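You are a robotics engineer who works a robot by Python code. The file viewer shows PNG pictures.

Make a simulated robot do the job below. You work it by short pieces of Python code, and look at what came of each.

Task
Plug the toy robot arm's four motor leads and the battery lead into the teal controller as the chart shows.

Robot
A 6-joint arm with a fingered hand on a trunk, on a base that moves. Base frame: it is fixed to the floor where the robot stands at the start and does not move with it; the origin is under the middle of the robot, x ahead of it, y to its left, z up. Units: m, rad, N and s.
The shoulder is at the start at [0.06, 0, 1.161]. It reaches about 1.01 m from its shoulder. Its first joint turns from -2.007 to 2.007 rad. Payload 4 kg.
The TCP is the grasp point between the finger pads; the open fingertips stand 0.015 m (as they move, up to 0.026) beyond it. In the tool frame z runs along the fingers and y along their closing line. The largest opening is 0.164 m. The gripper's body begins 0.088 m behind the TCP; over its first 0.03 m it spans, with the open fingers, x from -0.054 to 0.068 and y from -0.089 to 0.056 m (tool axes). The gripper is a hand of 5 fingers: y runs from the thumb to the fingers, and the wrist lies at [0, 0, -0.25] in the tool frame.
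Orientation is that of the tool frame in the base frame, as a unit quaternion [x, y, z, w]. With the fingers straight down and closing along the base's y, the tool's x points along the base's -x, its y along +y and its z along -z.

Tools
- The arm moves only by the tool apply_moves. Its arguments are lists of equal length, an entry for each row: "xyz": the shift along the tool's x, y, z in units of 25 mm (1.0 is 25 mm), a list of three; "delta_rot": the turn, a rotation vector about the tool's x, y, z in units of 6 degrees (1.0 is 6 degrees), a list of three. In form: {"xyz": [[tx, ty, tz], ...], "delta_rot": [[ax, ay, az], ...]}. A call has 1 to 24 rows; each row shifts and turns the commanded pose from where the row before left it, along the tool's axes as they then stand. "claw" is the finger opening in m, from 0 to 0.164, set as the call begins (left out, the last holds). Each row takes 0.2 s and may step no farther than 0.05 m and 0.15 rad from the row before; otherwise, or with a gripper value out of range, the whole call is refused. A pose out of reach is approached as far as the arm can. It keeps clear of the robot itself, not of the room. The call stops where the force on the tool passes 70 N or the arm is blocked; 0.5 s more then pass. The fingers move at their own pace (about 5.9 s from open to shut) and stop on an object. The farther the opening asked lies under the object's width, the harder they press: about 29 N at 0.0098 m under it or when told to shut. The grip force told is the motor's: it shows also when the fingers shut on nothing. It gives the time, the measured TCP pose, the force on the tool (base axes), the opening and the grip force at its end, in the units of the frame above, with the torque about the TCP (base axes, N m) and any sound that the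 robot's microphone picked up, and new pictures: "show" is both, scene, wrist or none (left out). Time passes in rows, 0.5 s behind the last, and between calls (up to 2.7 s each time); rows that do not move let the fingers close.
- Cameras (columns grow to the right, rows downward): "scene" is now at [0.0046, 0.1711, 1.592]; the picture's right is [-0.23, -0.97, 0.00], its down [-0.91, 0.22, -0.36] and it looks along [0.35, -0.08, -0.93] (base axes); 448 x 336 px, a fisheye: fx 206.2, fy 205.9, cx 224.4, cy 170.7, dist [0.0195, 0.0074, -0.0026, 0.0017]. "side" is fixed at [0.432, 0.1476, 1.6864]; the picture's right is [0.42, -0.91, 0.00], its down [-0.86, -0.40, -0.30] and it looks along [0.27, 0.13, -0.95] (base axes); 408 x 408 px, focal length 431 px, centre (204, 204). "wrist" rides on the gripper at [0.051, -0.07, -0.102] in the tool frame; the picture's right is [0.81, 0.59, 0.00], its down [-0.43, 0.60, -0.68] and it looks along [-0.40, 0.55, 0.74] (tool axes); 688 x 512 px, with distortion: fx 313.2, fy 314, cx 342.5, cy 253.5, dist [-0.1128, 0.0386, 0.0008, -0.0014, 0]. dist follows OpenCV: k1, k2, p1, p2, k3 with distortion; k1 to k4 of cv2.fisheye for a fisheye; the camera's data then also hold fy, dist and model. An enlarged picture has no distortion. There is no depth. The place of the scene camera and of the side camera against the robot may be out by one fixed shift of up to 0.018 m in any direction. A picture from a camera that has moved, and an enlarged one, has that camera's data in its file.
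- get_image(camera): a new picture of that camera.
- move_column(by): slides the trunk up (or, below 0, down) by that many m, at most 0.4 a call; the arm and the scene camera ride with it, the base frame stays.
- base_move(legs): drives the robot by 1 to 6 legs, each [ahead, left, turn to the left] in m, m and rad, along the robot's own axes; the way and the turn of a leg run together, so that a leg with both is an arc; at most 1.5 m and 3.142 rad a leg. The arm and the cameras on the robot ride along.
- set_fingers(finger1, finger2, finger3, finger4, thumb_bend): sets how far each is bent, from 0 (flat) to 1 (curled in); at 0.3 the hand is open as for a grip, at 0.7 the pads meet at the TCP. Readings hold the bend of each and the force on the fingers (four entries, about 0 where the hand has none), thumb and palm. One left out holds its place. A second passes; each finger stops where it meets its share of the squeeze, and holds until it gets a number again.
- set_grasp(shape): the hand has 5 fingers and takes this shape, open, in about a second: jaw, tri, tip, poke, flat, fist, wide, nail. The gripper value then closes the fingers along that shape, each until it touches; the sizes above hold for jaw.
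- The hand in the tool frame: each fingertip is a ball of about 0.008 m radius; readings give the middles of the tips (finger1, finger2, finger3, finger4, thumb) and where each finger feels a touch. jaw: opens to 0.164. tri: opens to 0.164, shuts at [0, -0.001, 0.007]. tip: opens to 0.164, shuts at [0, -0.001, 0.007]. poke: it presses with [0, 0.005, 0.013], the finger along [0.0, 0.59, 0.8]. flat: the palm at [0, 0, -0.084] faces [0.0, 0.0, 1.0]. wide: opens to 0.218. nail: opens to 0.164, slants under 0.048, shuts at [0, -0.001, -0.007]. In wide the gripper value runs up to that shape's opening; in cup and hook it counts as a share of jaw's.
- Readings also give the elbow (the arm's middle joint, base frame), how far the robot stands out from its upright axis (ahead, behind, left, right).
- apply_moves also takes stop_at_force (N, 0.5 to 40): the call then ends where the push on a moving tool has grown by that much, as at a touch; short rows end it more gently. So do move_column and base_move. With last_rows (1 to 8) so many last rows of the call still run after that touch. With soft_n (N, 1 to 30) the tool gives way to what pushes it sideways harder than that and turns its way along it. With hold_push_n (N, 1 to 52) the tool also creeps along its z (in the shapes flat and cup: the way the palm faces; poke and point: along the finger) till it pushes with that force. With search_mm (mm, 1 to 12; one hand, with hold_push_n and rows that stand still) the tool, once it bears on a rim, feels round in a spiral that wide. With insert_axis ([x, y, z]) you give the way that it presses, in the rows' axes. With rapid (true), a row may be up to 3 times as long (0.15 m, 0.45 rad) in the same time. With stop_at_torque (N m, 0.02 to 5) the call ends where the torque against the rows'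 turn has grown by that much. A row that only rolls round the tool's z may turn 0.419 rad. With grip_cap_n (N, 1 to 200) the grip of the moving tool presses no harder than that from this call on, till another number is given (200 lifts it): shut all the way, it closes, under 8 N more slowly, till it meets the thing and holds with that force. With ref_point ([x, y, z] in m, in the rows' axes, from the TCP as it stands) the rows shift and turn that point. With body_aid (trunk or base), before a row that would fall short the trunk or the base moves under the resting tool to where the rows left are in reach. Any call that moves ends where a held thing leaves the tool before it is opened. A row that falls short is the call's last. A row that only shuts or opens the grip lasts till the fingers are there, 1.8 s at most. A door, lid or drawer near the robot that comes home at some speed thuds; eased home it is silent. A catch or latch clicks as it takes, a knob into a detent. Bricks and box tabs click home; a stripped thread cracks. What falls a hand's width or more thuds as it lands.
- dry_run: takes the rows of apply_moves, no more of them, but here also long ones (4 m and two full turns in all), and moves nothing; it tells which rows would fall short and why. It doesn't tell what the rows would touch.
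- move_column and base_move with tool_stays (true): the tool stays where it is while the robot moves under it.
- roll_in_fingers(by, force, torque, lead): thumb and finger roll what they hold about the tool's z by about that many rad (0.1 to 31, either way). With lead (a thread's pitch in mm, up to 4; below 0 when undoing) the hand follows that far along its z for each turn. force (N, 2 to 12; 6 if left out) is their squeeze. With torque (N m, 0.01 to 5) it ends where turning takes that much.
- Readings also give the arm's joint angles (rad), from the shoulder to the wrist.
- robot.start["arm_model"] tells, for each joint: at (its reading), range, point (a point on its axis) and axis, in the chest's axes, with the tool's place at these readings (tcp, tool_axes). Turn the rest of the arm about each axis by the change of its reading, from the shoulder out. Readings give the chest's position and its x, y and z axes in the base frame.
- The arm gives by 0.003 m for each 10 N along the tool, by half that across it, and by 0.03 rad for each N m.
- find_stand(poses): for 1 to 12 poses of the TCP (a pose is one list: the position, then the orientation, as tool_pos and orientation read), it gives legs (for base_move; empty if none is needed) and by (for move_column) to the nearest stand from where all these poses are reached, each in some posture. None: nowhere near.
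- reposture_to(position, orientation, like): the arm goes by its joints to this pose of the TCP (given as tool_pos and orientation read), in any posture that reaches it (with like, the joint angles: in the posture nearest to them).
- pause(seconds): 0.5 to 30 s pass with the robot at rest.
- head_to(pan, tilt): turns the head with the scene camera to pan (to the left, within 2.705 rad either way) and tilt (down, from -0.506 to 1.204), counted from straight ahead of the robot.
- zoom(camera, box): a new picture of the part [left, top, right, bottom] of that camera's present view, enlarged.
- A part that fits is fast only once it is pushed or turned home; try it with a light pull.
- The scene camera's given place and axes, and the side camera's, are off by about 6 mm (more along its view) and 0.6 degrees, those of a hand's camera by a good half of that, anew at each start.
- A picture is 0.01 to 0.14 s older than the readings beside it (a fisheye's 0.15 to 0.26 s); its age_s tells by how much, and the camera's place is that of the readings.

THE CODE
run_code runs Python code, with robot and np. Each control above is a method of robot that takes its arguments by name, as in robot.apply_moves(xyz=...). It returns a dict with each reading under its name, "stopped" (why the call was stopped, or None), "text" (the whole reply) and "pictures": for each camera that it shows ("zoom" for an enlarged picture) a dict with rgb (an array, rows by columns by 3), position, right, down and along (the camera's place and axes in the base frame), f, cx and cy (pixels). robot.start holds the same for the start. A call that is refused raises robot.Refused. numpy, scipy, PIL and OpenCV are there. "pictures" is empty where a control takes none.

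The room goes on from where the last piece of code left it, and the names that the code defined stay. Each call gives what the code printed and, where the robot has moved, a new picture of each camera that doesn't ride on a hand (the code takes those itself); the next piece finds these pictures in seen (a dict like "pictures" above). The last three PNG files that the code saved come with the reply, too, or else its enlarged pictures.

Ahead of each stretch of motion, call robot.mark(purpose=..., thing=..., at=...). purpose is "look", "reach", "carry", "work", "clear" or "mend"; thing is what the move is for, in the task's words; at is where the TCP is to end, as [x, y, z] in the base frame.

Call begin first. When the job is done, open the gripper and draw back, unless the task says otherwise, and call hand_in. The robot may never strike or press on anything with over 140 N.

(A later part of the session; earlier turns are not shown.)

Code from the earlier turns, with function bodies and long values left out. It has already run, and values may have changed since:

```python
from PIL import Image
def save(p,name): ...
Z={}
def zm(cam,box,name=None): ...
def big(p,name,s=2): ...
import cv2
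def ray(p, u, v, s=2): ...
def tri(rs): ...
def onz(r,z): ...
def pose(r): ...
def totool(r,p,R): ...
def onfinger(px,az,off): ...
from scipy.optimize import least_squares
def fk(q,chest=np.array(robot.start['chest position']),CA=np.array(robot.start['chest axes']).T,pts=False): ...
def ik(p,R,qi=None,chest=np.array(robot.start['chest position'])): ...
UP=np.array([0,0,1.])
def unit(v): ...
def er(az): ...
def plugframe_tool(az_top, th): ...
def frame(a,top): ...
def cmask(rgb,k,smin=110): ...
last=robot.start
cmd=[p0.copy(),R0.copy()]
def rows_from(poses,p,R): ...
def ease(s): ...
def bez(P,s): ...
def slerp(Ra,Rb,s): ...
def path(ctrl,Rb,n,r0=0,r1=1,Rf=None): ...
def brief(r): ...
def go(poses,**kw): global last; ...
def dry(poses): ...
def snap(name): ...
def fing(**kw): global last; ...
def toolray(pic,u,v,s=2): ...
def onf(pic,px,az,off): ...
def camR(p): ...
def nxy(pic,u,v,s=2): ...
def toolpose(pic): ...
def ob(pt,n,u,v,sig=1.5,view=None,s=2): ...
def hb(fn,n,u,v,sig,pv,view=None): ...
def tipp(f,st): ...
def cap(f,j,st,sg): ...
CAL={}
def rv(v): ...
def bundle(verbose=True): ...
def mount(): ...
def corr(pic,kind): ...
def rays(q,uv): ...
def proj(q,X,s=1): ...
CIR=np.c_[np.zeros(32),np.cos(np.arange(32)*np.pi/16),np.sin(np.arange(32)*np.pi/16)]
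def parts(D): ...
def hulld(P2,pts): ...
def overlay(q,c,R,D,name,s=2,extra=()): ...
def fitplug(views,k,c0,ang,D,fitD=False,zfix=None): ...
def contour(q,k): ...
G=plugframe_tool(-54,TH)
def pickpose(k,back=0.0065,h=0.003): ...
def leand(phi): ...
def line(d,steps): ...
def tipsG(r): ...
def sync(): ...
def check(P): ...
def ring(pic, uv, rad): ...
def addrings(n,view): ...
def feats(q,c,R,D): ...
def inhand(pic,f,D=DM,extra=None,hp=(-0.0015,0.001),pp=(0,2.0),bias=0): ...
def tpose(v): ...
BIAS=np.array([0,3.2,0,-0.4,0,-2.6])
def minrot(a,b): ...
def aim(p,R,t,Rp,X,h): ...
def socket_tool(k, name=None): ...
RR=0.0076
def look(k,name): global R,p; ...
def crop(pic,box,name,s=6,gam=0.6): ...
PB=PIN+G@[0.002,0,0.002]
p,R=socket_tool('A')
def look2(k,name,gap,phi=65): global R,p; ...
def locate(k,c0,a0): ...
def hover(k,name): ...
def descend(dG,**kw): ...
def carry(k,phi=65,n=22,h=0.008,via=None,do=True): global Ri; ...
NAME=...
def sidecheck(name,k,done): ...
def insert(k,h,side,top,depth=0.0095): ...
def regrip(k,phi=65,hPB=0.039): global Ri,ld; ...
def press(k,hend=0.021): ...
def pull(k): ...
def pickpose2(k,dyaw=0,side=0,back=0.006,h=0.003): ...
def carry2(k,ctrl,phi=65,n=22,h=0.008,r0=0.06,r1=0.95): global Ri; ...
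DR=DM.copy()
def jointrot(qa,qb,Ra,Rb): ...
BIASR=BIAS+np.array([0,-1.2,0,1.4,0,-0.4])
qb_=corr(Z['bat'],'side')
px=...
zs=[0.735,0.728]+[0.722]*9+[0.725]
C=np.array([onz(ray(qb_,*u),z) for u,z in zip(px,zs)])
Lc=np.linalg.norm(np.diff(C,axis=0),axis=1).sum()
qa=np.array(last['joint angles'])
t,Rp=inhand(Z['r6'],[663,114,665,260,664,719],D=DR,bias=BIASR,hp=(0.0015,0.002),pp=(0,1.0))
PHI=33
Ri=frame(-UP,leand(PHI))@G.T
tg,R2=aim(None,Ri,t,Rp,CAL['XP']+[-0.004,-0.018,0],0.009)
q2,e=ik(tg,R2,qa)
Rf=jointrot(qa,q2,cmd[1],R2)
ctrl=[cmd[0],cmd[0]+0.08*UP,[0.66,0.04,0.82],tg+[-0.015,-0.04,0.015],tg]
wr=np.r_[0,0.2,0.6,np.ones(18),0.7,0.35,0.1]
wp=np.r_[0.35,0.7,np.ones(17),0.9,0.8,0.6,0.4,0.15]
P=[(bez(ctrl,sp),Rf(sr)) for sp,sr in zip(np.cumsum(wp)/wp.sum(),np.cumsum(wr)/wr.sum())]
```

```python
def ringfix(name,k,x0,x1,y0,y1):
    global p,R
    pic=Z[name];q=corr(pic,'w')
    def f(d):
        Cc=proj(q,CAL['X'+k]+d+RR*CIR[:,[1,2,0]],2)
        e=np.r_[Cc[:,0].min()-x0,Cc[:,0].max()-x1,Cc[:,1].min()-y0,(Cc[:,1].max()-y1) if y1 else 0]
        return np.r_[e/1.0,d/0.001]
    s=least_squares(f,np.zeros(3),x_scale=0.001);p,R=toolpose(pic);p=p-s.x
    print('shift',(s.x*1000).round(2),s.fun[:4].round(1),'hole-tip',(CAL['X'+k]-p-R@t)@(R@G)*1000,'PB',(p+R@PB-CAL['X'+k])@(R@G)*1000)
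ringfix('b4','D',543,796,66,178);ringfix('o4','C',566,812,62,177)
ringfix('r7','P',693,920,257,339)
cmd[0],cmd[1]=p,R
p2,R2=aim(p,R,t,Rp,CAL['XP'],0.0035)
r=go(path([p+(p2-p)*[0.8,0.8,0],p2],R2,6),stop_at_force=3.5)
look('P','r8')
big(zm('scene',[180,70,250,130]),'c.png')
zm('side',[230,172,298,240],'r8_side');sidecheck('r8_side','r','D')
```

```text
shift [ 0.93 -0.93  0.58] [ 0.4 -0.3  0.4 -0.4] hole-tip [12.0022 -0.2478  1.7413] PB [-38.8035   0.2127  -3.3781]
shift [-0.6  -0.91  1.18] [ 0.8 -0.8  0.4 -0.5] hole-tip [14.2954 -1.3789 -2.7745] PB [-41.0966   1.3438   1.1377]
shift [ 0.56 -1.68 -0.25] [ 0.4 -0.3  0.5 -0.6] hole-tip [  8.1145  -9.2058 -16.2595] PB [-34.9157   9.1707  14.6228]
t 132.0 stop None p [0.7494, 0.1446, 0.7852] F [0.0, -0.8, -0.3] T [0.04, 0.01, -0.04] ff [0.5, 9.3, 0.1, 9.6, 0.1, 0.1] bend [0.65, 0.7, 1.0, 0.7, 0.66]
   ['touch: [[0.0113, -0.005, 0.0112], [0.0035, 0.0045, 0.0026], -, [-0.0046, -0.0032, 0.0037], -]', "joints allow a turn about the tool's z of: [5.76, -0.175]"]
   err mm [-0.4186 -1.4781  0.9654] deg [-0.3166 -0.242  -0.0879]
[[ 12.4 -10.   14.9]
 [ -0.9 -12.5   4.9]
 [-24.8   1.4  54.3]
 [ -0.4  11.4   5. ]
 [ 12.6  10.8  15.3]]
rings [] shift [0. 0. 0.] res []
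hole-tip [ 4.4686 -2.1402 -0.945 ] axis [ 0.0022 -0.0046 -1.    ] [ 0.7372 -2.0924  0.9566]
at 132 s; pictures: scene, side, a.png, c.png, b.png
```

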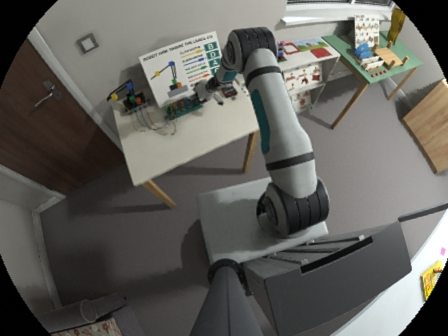

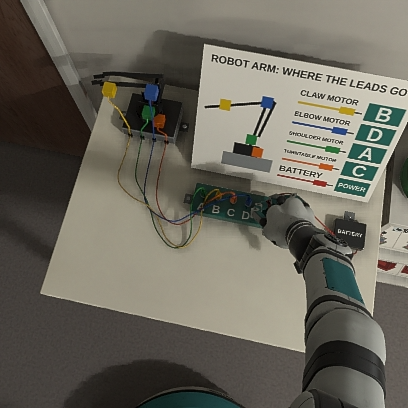

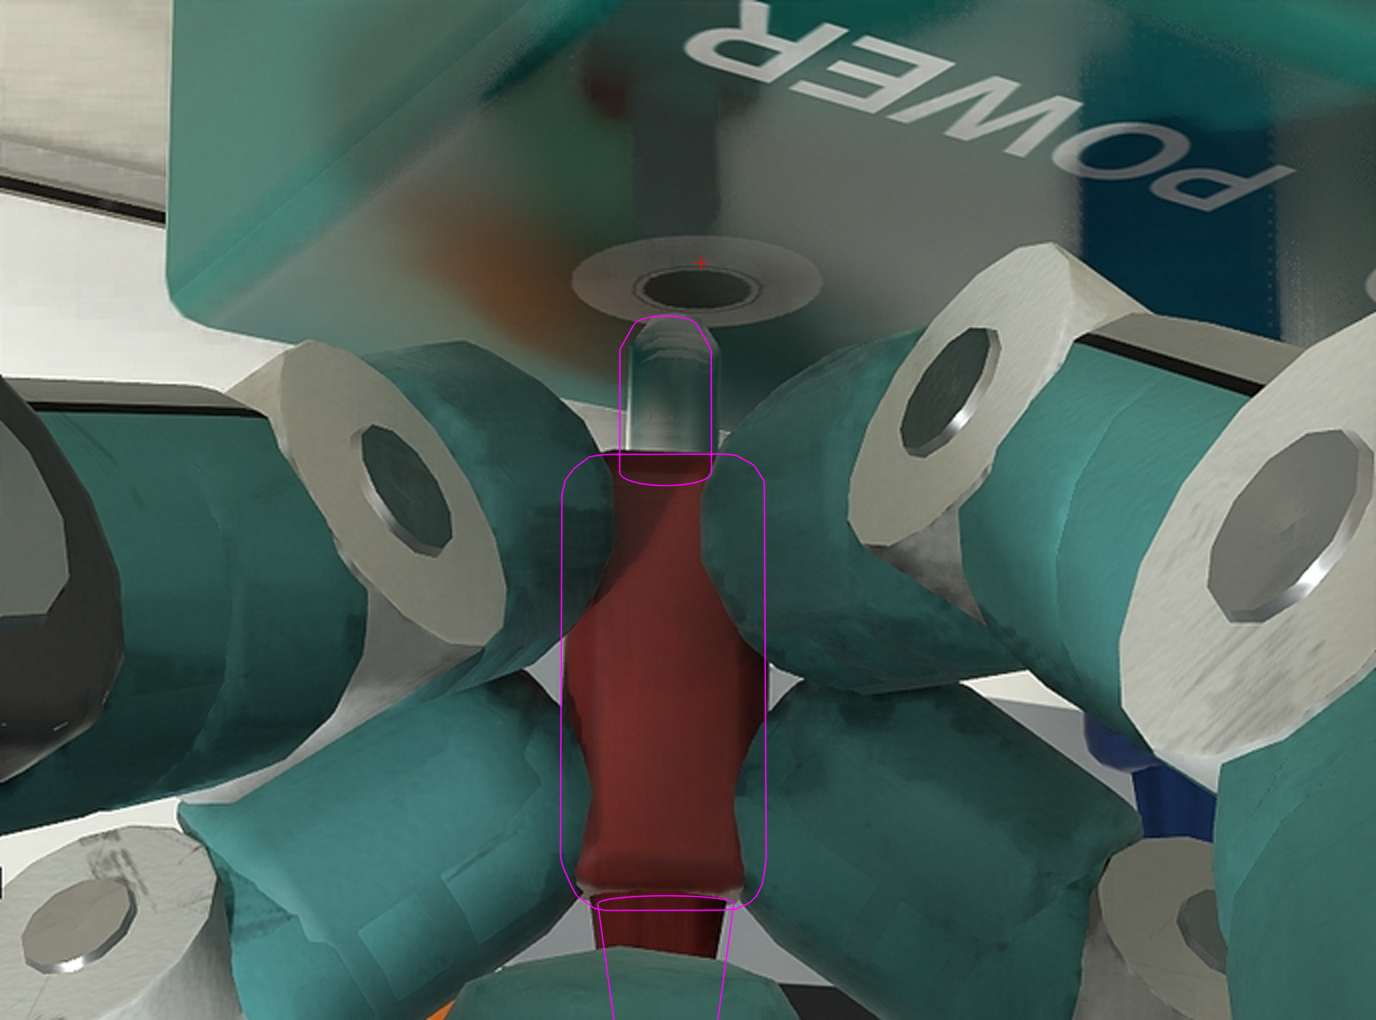

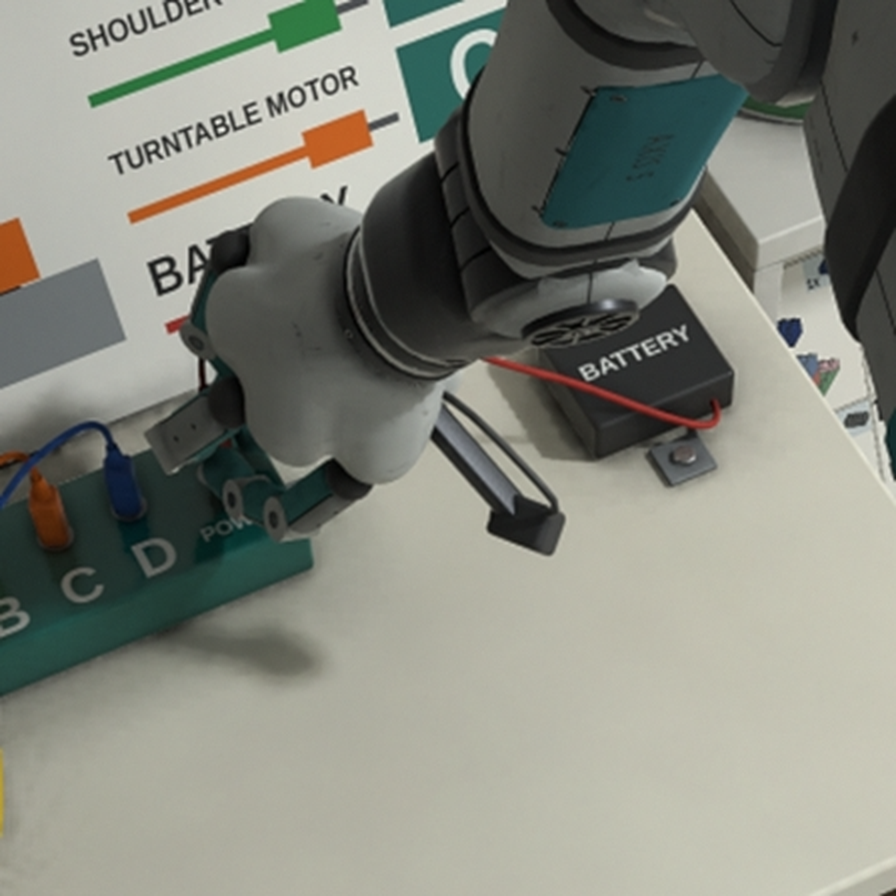

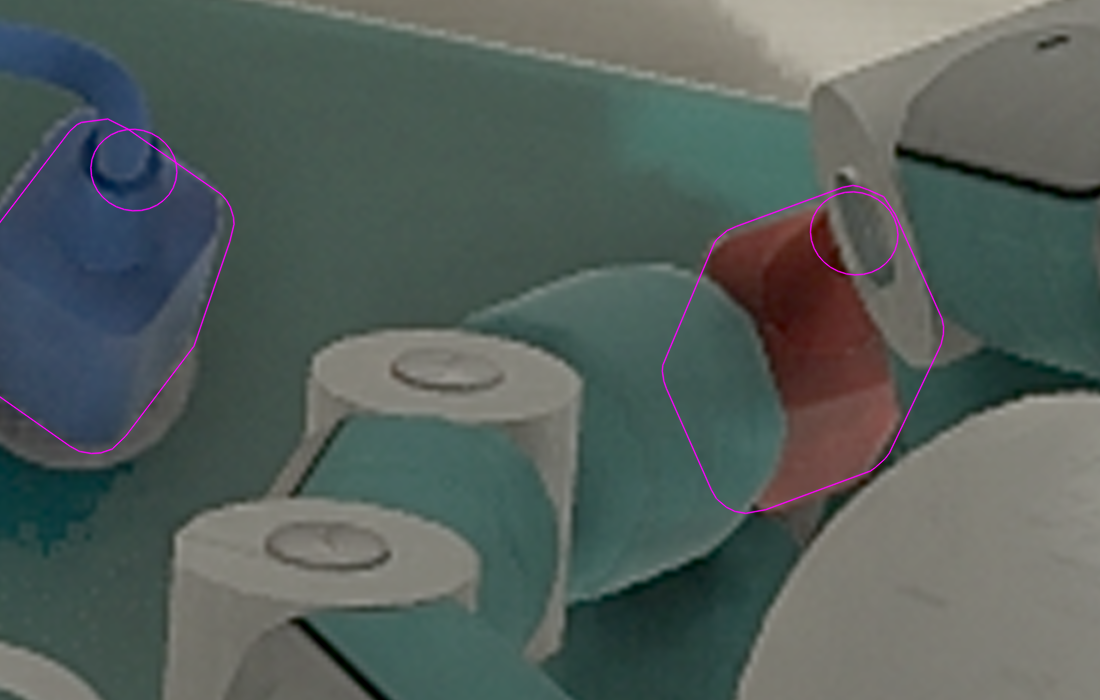

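```python
t,Rp=inhand(Z['r8'],[675,314,672,451,659,897],D=DR,bias=BIASR,hp=(0.002,0.001),pp=(0,1.0))
ringfix('r8','P',571,823,235,327)
d=(CAL['XP']-p-R@t)@(R@G)*1000
r=insert('r',d[0]/1000,d[1]-0.3,d[2],depth=0.008)
look('P','r9')
big(zm('scene',[180,70,250,130]),'c.png')
big(zm('side',[240,165,350,260]),'b.png')
```

```text
centre [ 6.4 -0.1  4.6] pitch,yaw [-1.2 -1.3] tipG [28.4 -0.6  5.1] res [ 0.2  0.1 -0.2  0.9  0.1 -0.9  2.6 -1.2]
shift [-0.27 -0.59  1.57] [ 0.6 -0.6  0.3 -0.4] hole-tip [ 3.2573 -1.2926 -1.8368] PB [-29.6893   1.8894  -1.2731]
t 134.5 stop stopped in row 9: the force on the tool changed by as much as was asked; the commanded pose now lies on the row's line, as far along as the tool got p [0.7499, 0.1466, 0.7777] F [-1.7, -1.3, 2.4] T [0.02, 0.0, -0.01] ff [1.2, 9.8, 0.0, 10.0, 0.1, 0.1] bend [0.64, 0.7, 1.0, 0.71, 0.65]
   ['touch: [[0.0128, -0.0051, 0.0113], [0.0038, 0.0048, 0.0029], -, [-0.005, -0.0026, 0.0019], -]', "joints allow a turn about the tool's z of: [5.76, -0.175]", "stopped in row 9: the force on the tool changed by as much as was asked; the commanded pose now lies on the row's line, as far along as the tool got"]
   err mm [0. 0. 0.] deg [0. 0. 0.]
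[[ 12.7 -10.5  15.6]
 [ -0.9 -12.5   4.9]
 [-24.8   1.4  54.3]
 [ -1.2  11.6   6.4]
 [ 14.4  13.2  15.3]]
rings [] shift [0. 0. 0.] res []
hole-tip [-3.1978 -0.3847  0.3943] axis [-0.0154  0.0161 -0.9998] [ 1.9365  0.3037 -0.4813]
at 135 s; pictures: scene, side, a.png, c.png, b.png
```

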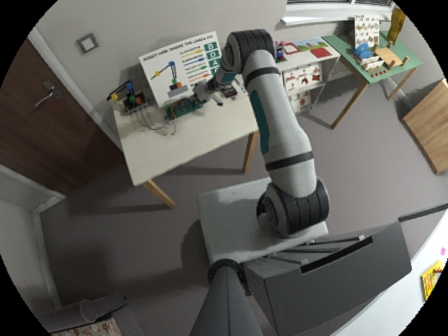

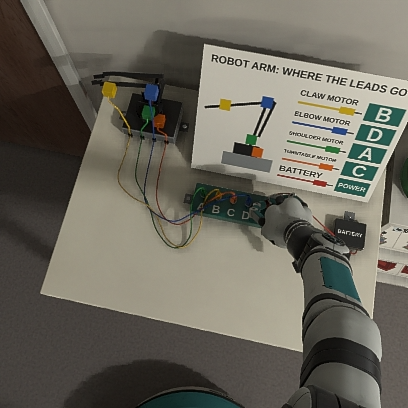

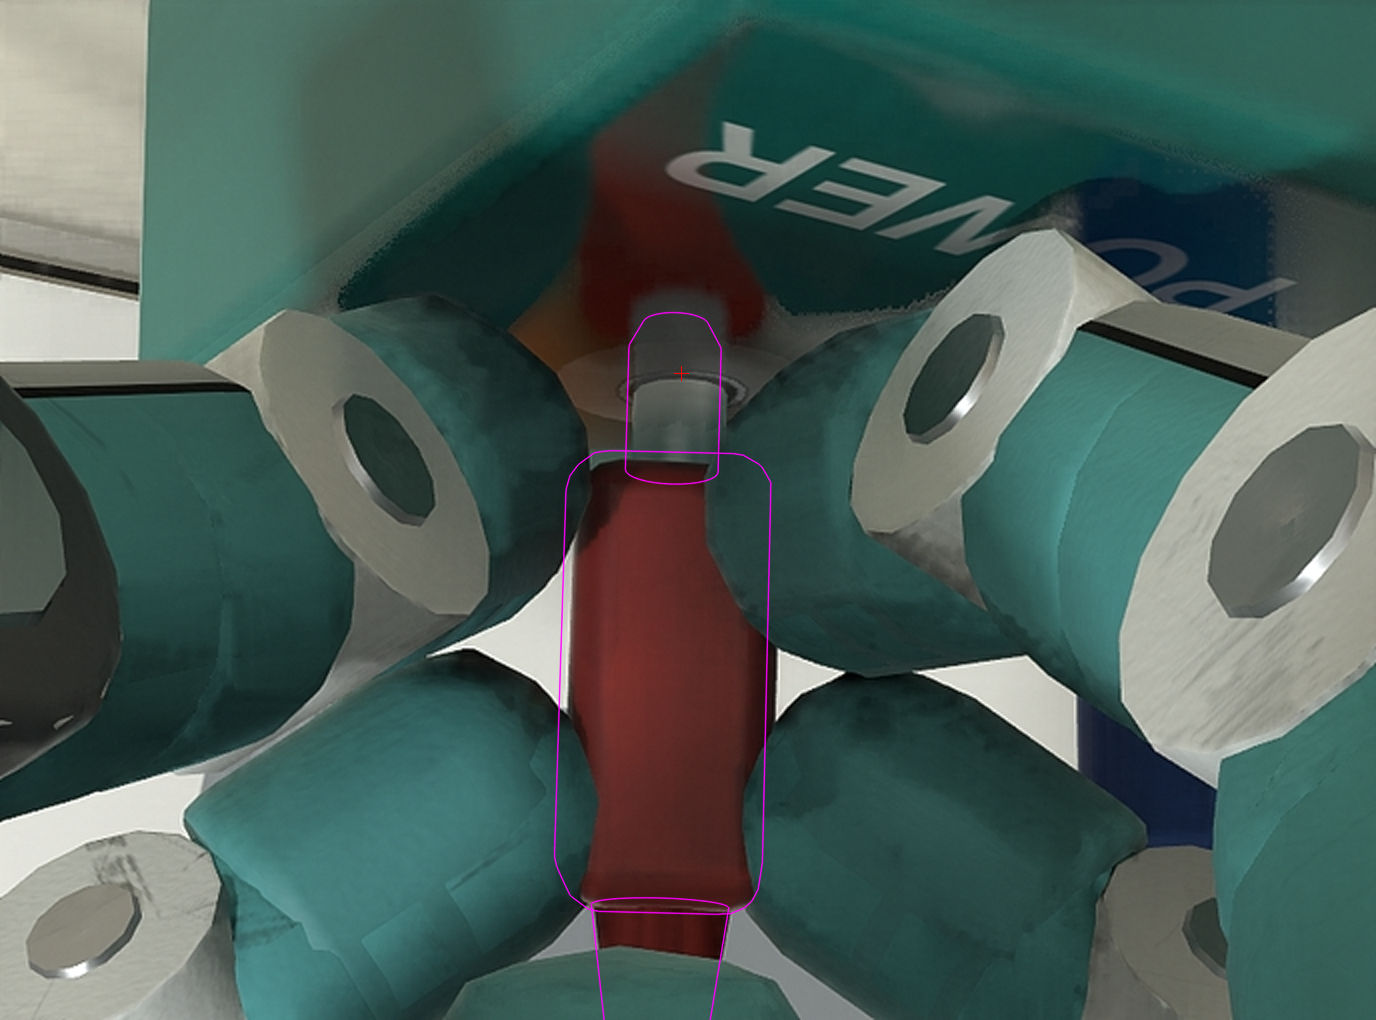

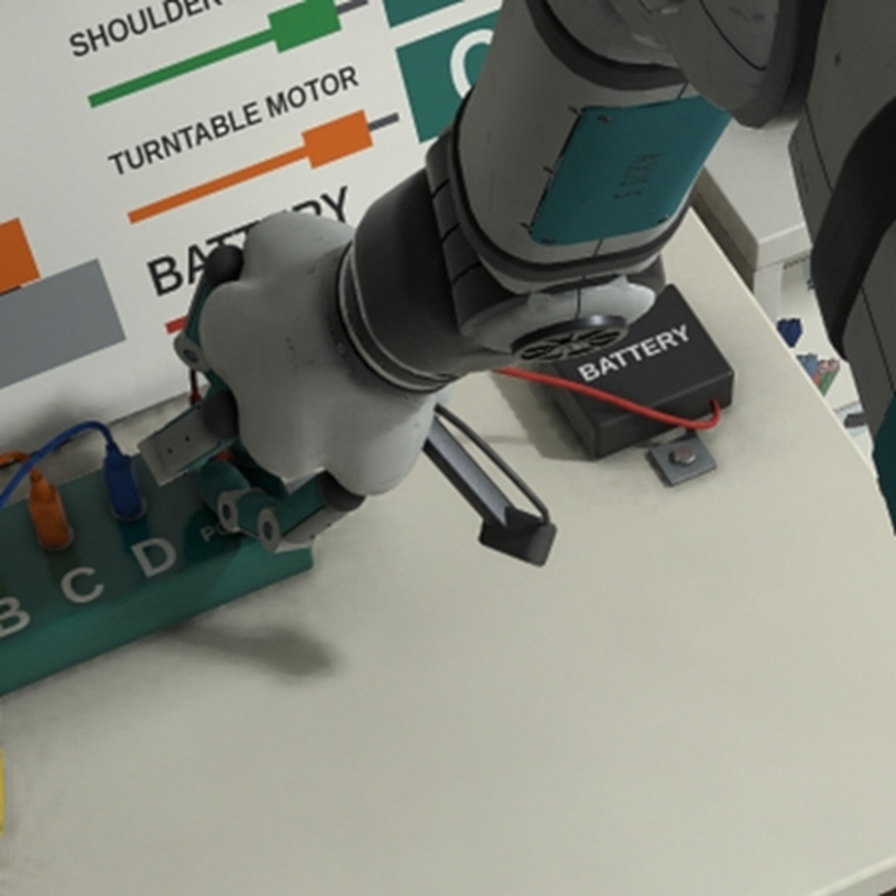

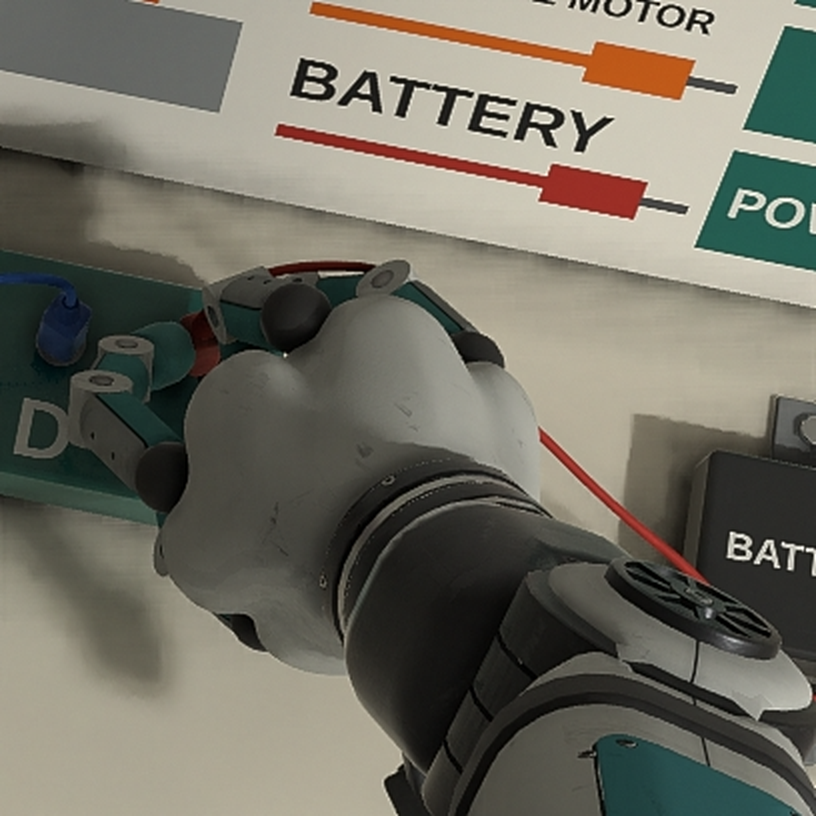

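```python
print(last['text'])
look2('P','r_a',0.006,phi=33)
print(p,R@G)
z=zm('side',[175,160,330,315],'r_side');Image.fromarray(z['rgb']).resize((816,816),Image.BICUBIC).save('b.png')
w=snap('r_w');Image.fromarray(w['rgb']).resize((1032,768),Image.BICUBIC).save('c.png')
```

```text
clock: 134.5
tool_pos: [0.7499, 0.1466, 0.7777]
orientation: [0.065, 0.933, 0.27, 0.228]
force: [-1.7, -1.3, 2.4]
wrist_torque: [0.02, 0.0, -0.01]
gripper_width: 0.0078
gripper_force: 10.6
shape: fingers
bend: [0.64, 0.7, 1.0, 0.71, 0.65]
finger forces: [1.2, 9.8, 0.0, 10.0, 0.1, 0.1]
fingertips: [[0.0177, -0.0065, 0.0067], [0.0094, 0.0084, 0.0031], [0.0114, -0.018, -0.0469], [-0.0096, -0.0066, 0.002], [-0.001, -0.0211, 0.0082]]
touch: [[0.0128, -0.0051, 0.0113], [0.0038, 0.0048, 0.0029], -, [-0.005, -0.0026, 0.0019], -]
joint angles: [-0.047, 1.087, 0.0, 1.503, 1.613, 0.471, -2.862]
elbow: [0.3898, 0.0167, 1.2881]
joints allow a turn about the tool's z of: [5.76, -0.175]
trunk travel left (down, up): [-0.689, 0.301]
robot x, y, heading: [-0.0044, -0.0037, -0.001]
stands out: [0.789, 0.308, 0.308, 0.308]
chest position: [0.0022, 0.0013, 1.1606]
chest axes: [[1.0, 0.0001, -0.0018], [-0.0001, 1.0, -0.0009], [0.0018, 0.0009, 1.0]]
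head pan, tilt: [-0.236, 1.201]
stopped in row 9: the force on the tool changed by as much as was asked; the commanded pose now lies on the row's line, as far along as the tool got
rings [] shift [0. 0. 0.] res []
PB rel socket [-23.2342   0.9815  -3.5042]
[0.7518 0.1469 0.7772] [[ 0.016   0.7197 -0.6941]
 [ 0.0157 -0.6943 -0.7195]
 [-0.9997  0.0006 -0.0224]]
at 135 s; pictures: a.png, b.png, c.png
```

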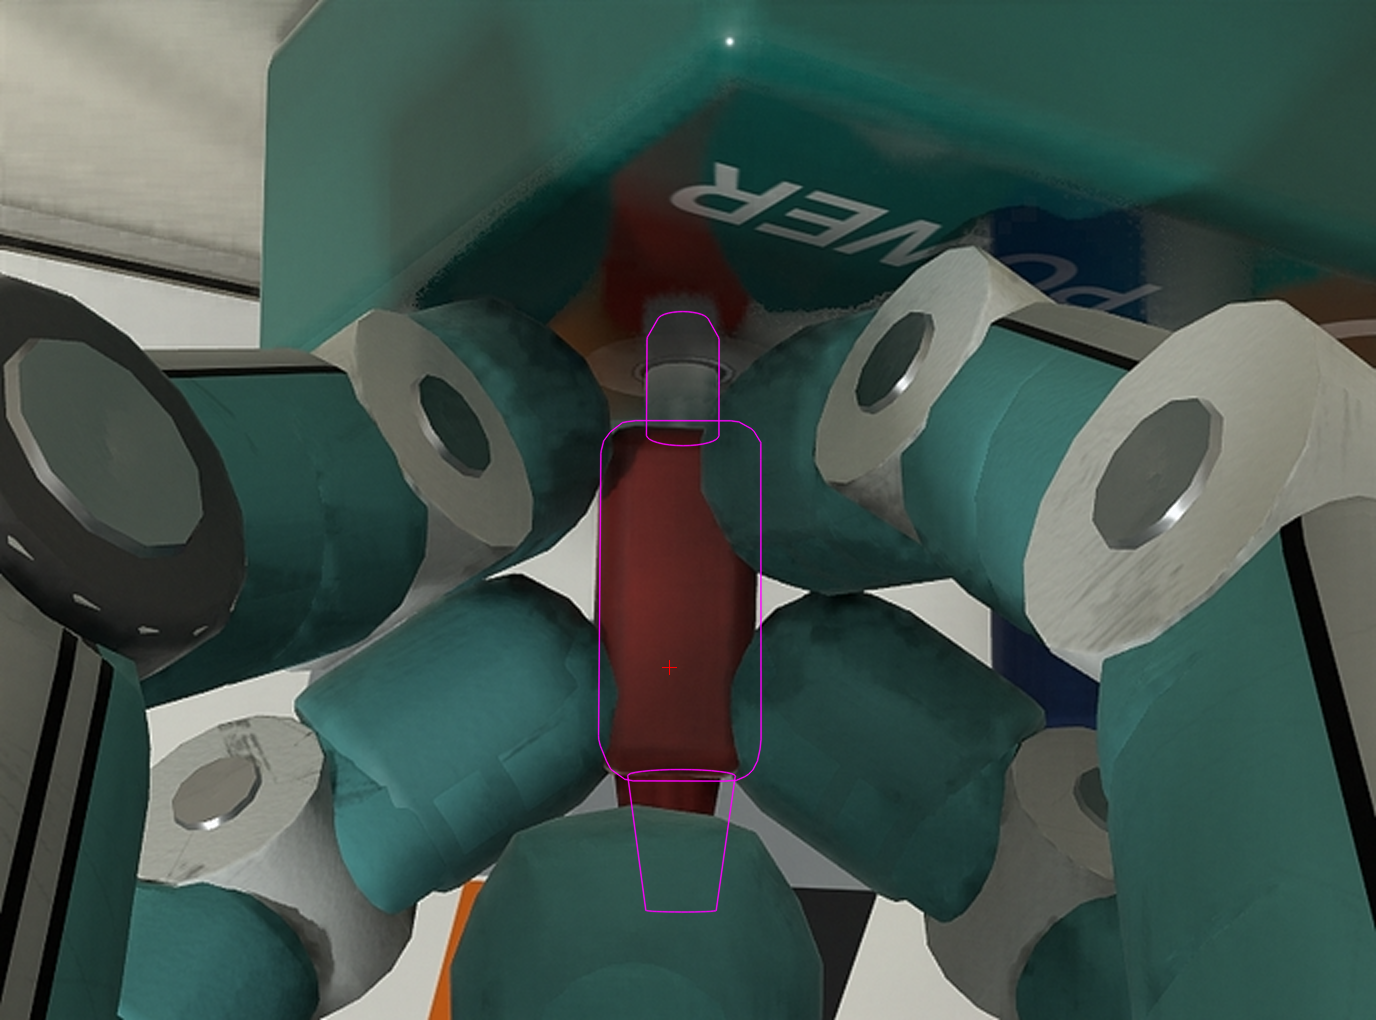

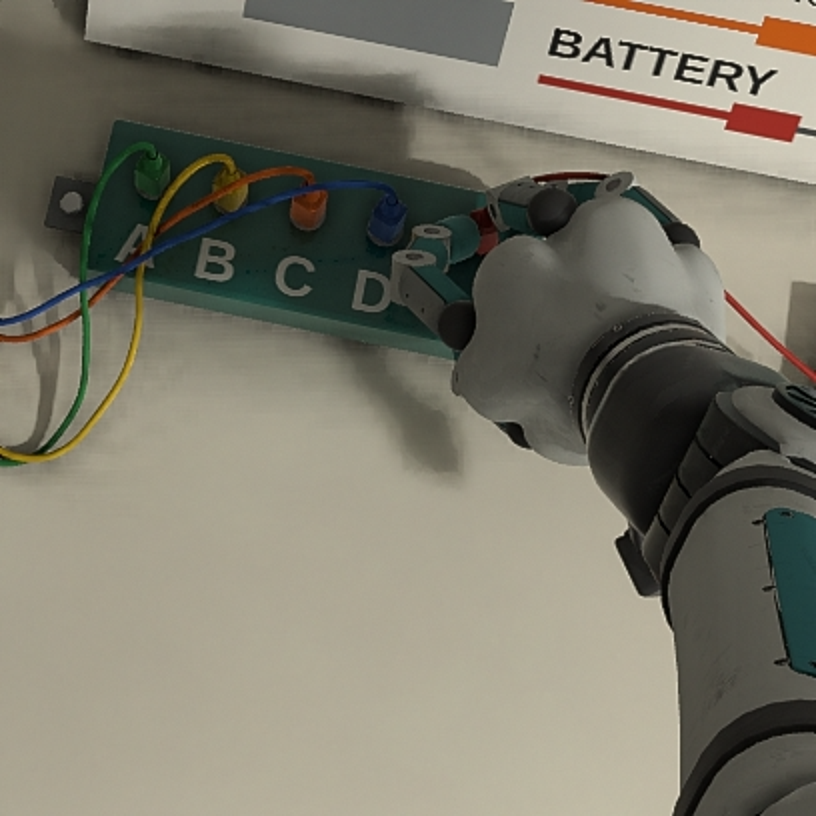

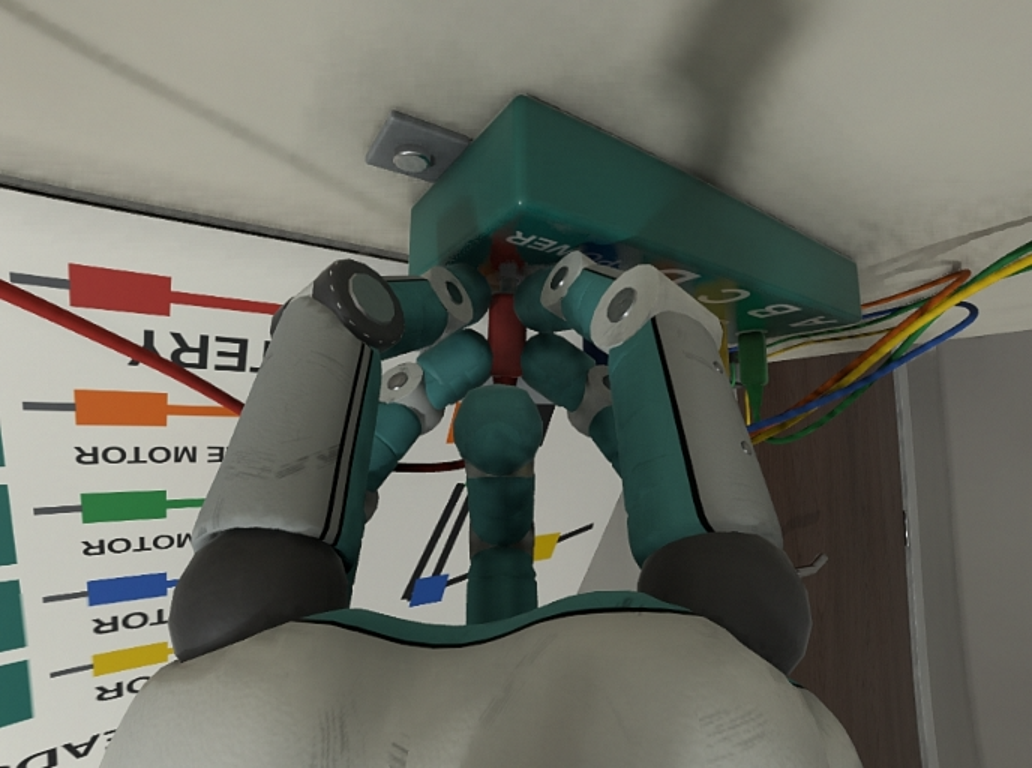

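```python
ld=leand(33)
p0=cmd[0].copy();R0=cmd[1].copy()
zs=[0,0.0007,0.0014,0.0022,0.003,0.0038,0.0046,0.0054]
P=[(p0+ld*(0.001+0.2*z)-z*UP,R0) for z in zs]
robot.mark(purpose='work',thing='red battery plug into socket POWER',at=P[-1][0].tolist())
r=go(P,stop_at_force=10)
print(r['text'])
look2('P','r_b',0.003,phi=33)
```

```text
t 136.6 stop None p [0.7506, 0.1441, 0.7756] F [0.2, -1.0, 7.2] T [-0.01, -0.02, -0.03] ff [0.1, 11.3, 0.0, 11.7, 0.1, 0.1] bend [0.65, 0.7, 1.0, 0.71, 0.64]
   ['touch: [-, [0.0026, 0.006, 0.0022], -, [-0.0058, -0.0024, 0.0014], -]', "joints allow a turn about the tool's z of: [5.76, -0.175]"]
   err mm [ 2.1433 -1.0023  3.3   ] deg [ 0.2138 -0.0149  0.0522]
clock: 136.6
tool_pos: [0.7506, 0.1441, 0.7756]
orientation: [0.065, 0.933, 0.272, 0.228]
force: [0.2, -1.0, 7.2]
wrist_torque: [-0.01, -0.02, -0.03]
gripper_width: 0.0063
gripper_force: 11.8
shape: fingers
bend: [0.65, 0.7, 1.0, 0.71, 0.64]
finger forces: [0.1, 11.3, 0.0, 11.7, 0.1, 0.1]
fingertips: [[0.0172, -0.0055, 0.0061], [0.0063, 0.0091, 0.0033], [0.0114, -0.018, -0.0469], [-0.0101, -0.0051, 0.0022], [0.0006, -0.0187, 0.0066]]
touch: [-, [0.0026, 0.006, 0.0022], -, [-0.0058, -0.0024, 0.0014], -]
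joint angles: [-0.044, 1.091, 0.0, 1.504, 1.627, 0.475, -2.88]
elbow: [0.3912, 0.017, 1.2916]
joints allow a turn about the tool's z of: [5.76, -0.175]
trunk travel left (down, up): [-0.689, 0.301]
robot x, y, heading: [-0.0044, -0.0037, -0.001]
stands out: [0.788, 0.308, 0.308, 0.308]
chest position: [0.0011, 0.0017, 1.1615]
chest axes: [[1.0, 0.0, -0.0014], [0.0, 1.0, -0.0008], [0.0014, 0.0008, 1.0]]
head pan, tilt: [-0.236, 1.201]
rings [] shift [0. 0. 0.] res []
PB rel socket [-20.4867   1.5357  -2.4046]
at 137 s; pictures: scene, side, a.png
```

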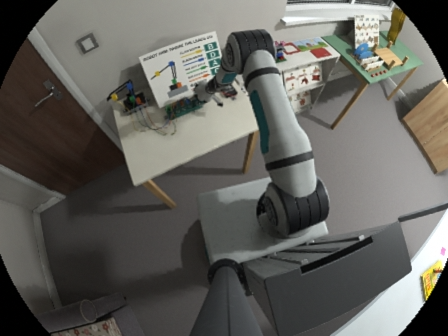

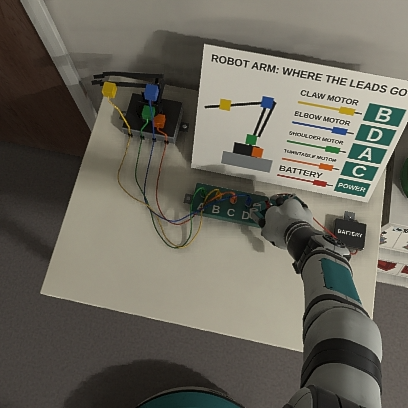

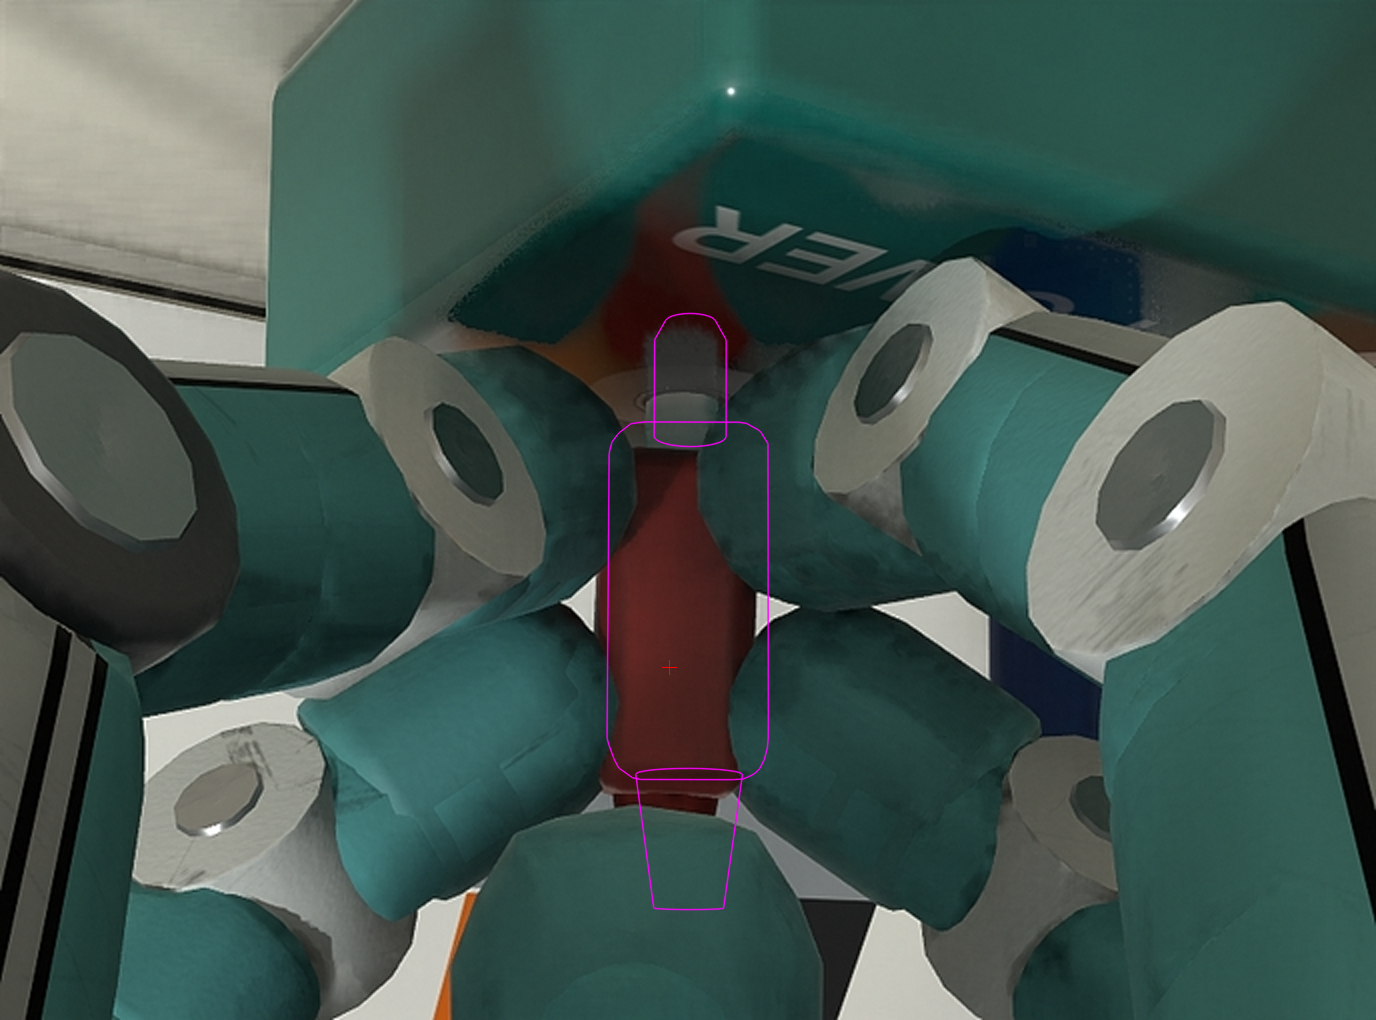

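```python
ims=[]
for n in ['b4','b5','b6','o5','o6','r9']:
    im=Z[n]['rgb'];im=(255*(im/255.)**0.7).astype(np.uint8)
    ims.append(cv2.resize(im,(560,510),interpolation=cv2.INTER_CUBIC))
Image.fromarray(np.vstack([np.hstack(ims[:3]),np.hstack(ims[3:])])).save('a.png')
z=zm('wrist',[310,155,370,205],'r_b2');im=(255*(z['rgb']/255.)**0.55).astype(np.uint8);Image.fromarray(cv2.resize(im,None,fx=1.6,fy=1.6,interpolation=cv2.INTER_CUBIC)).save('b.png')
```

```text
at 137 s; pictures: a.png, b.png
```

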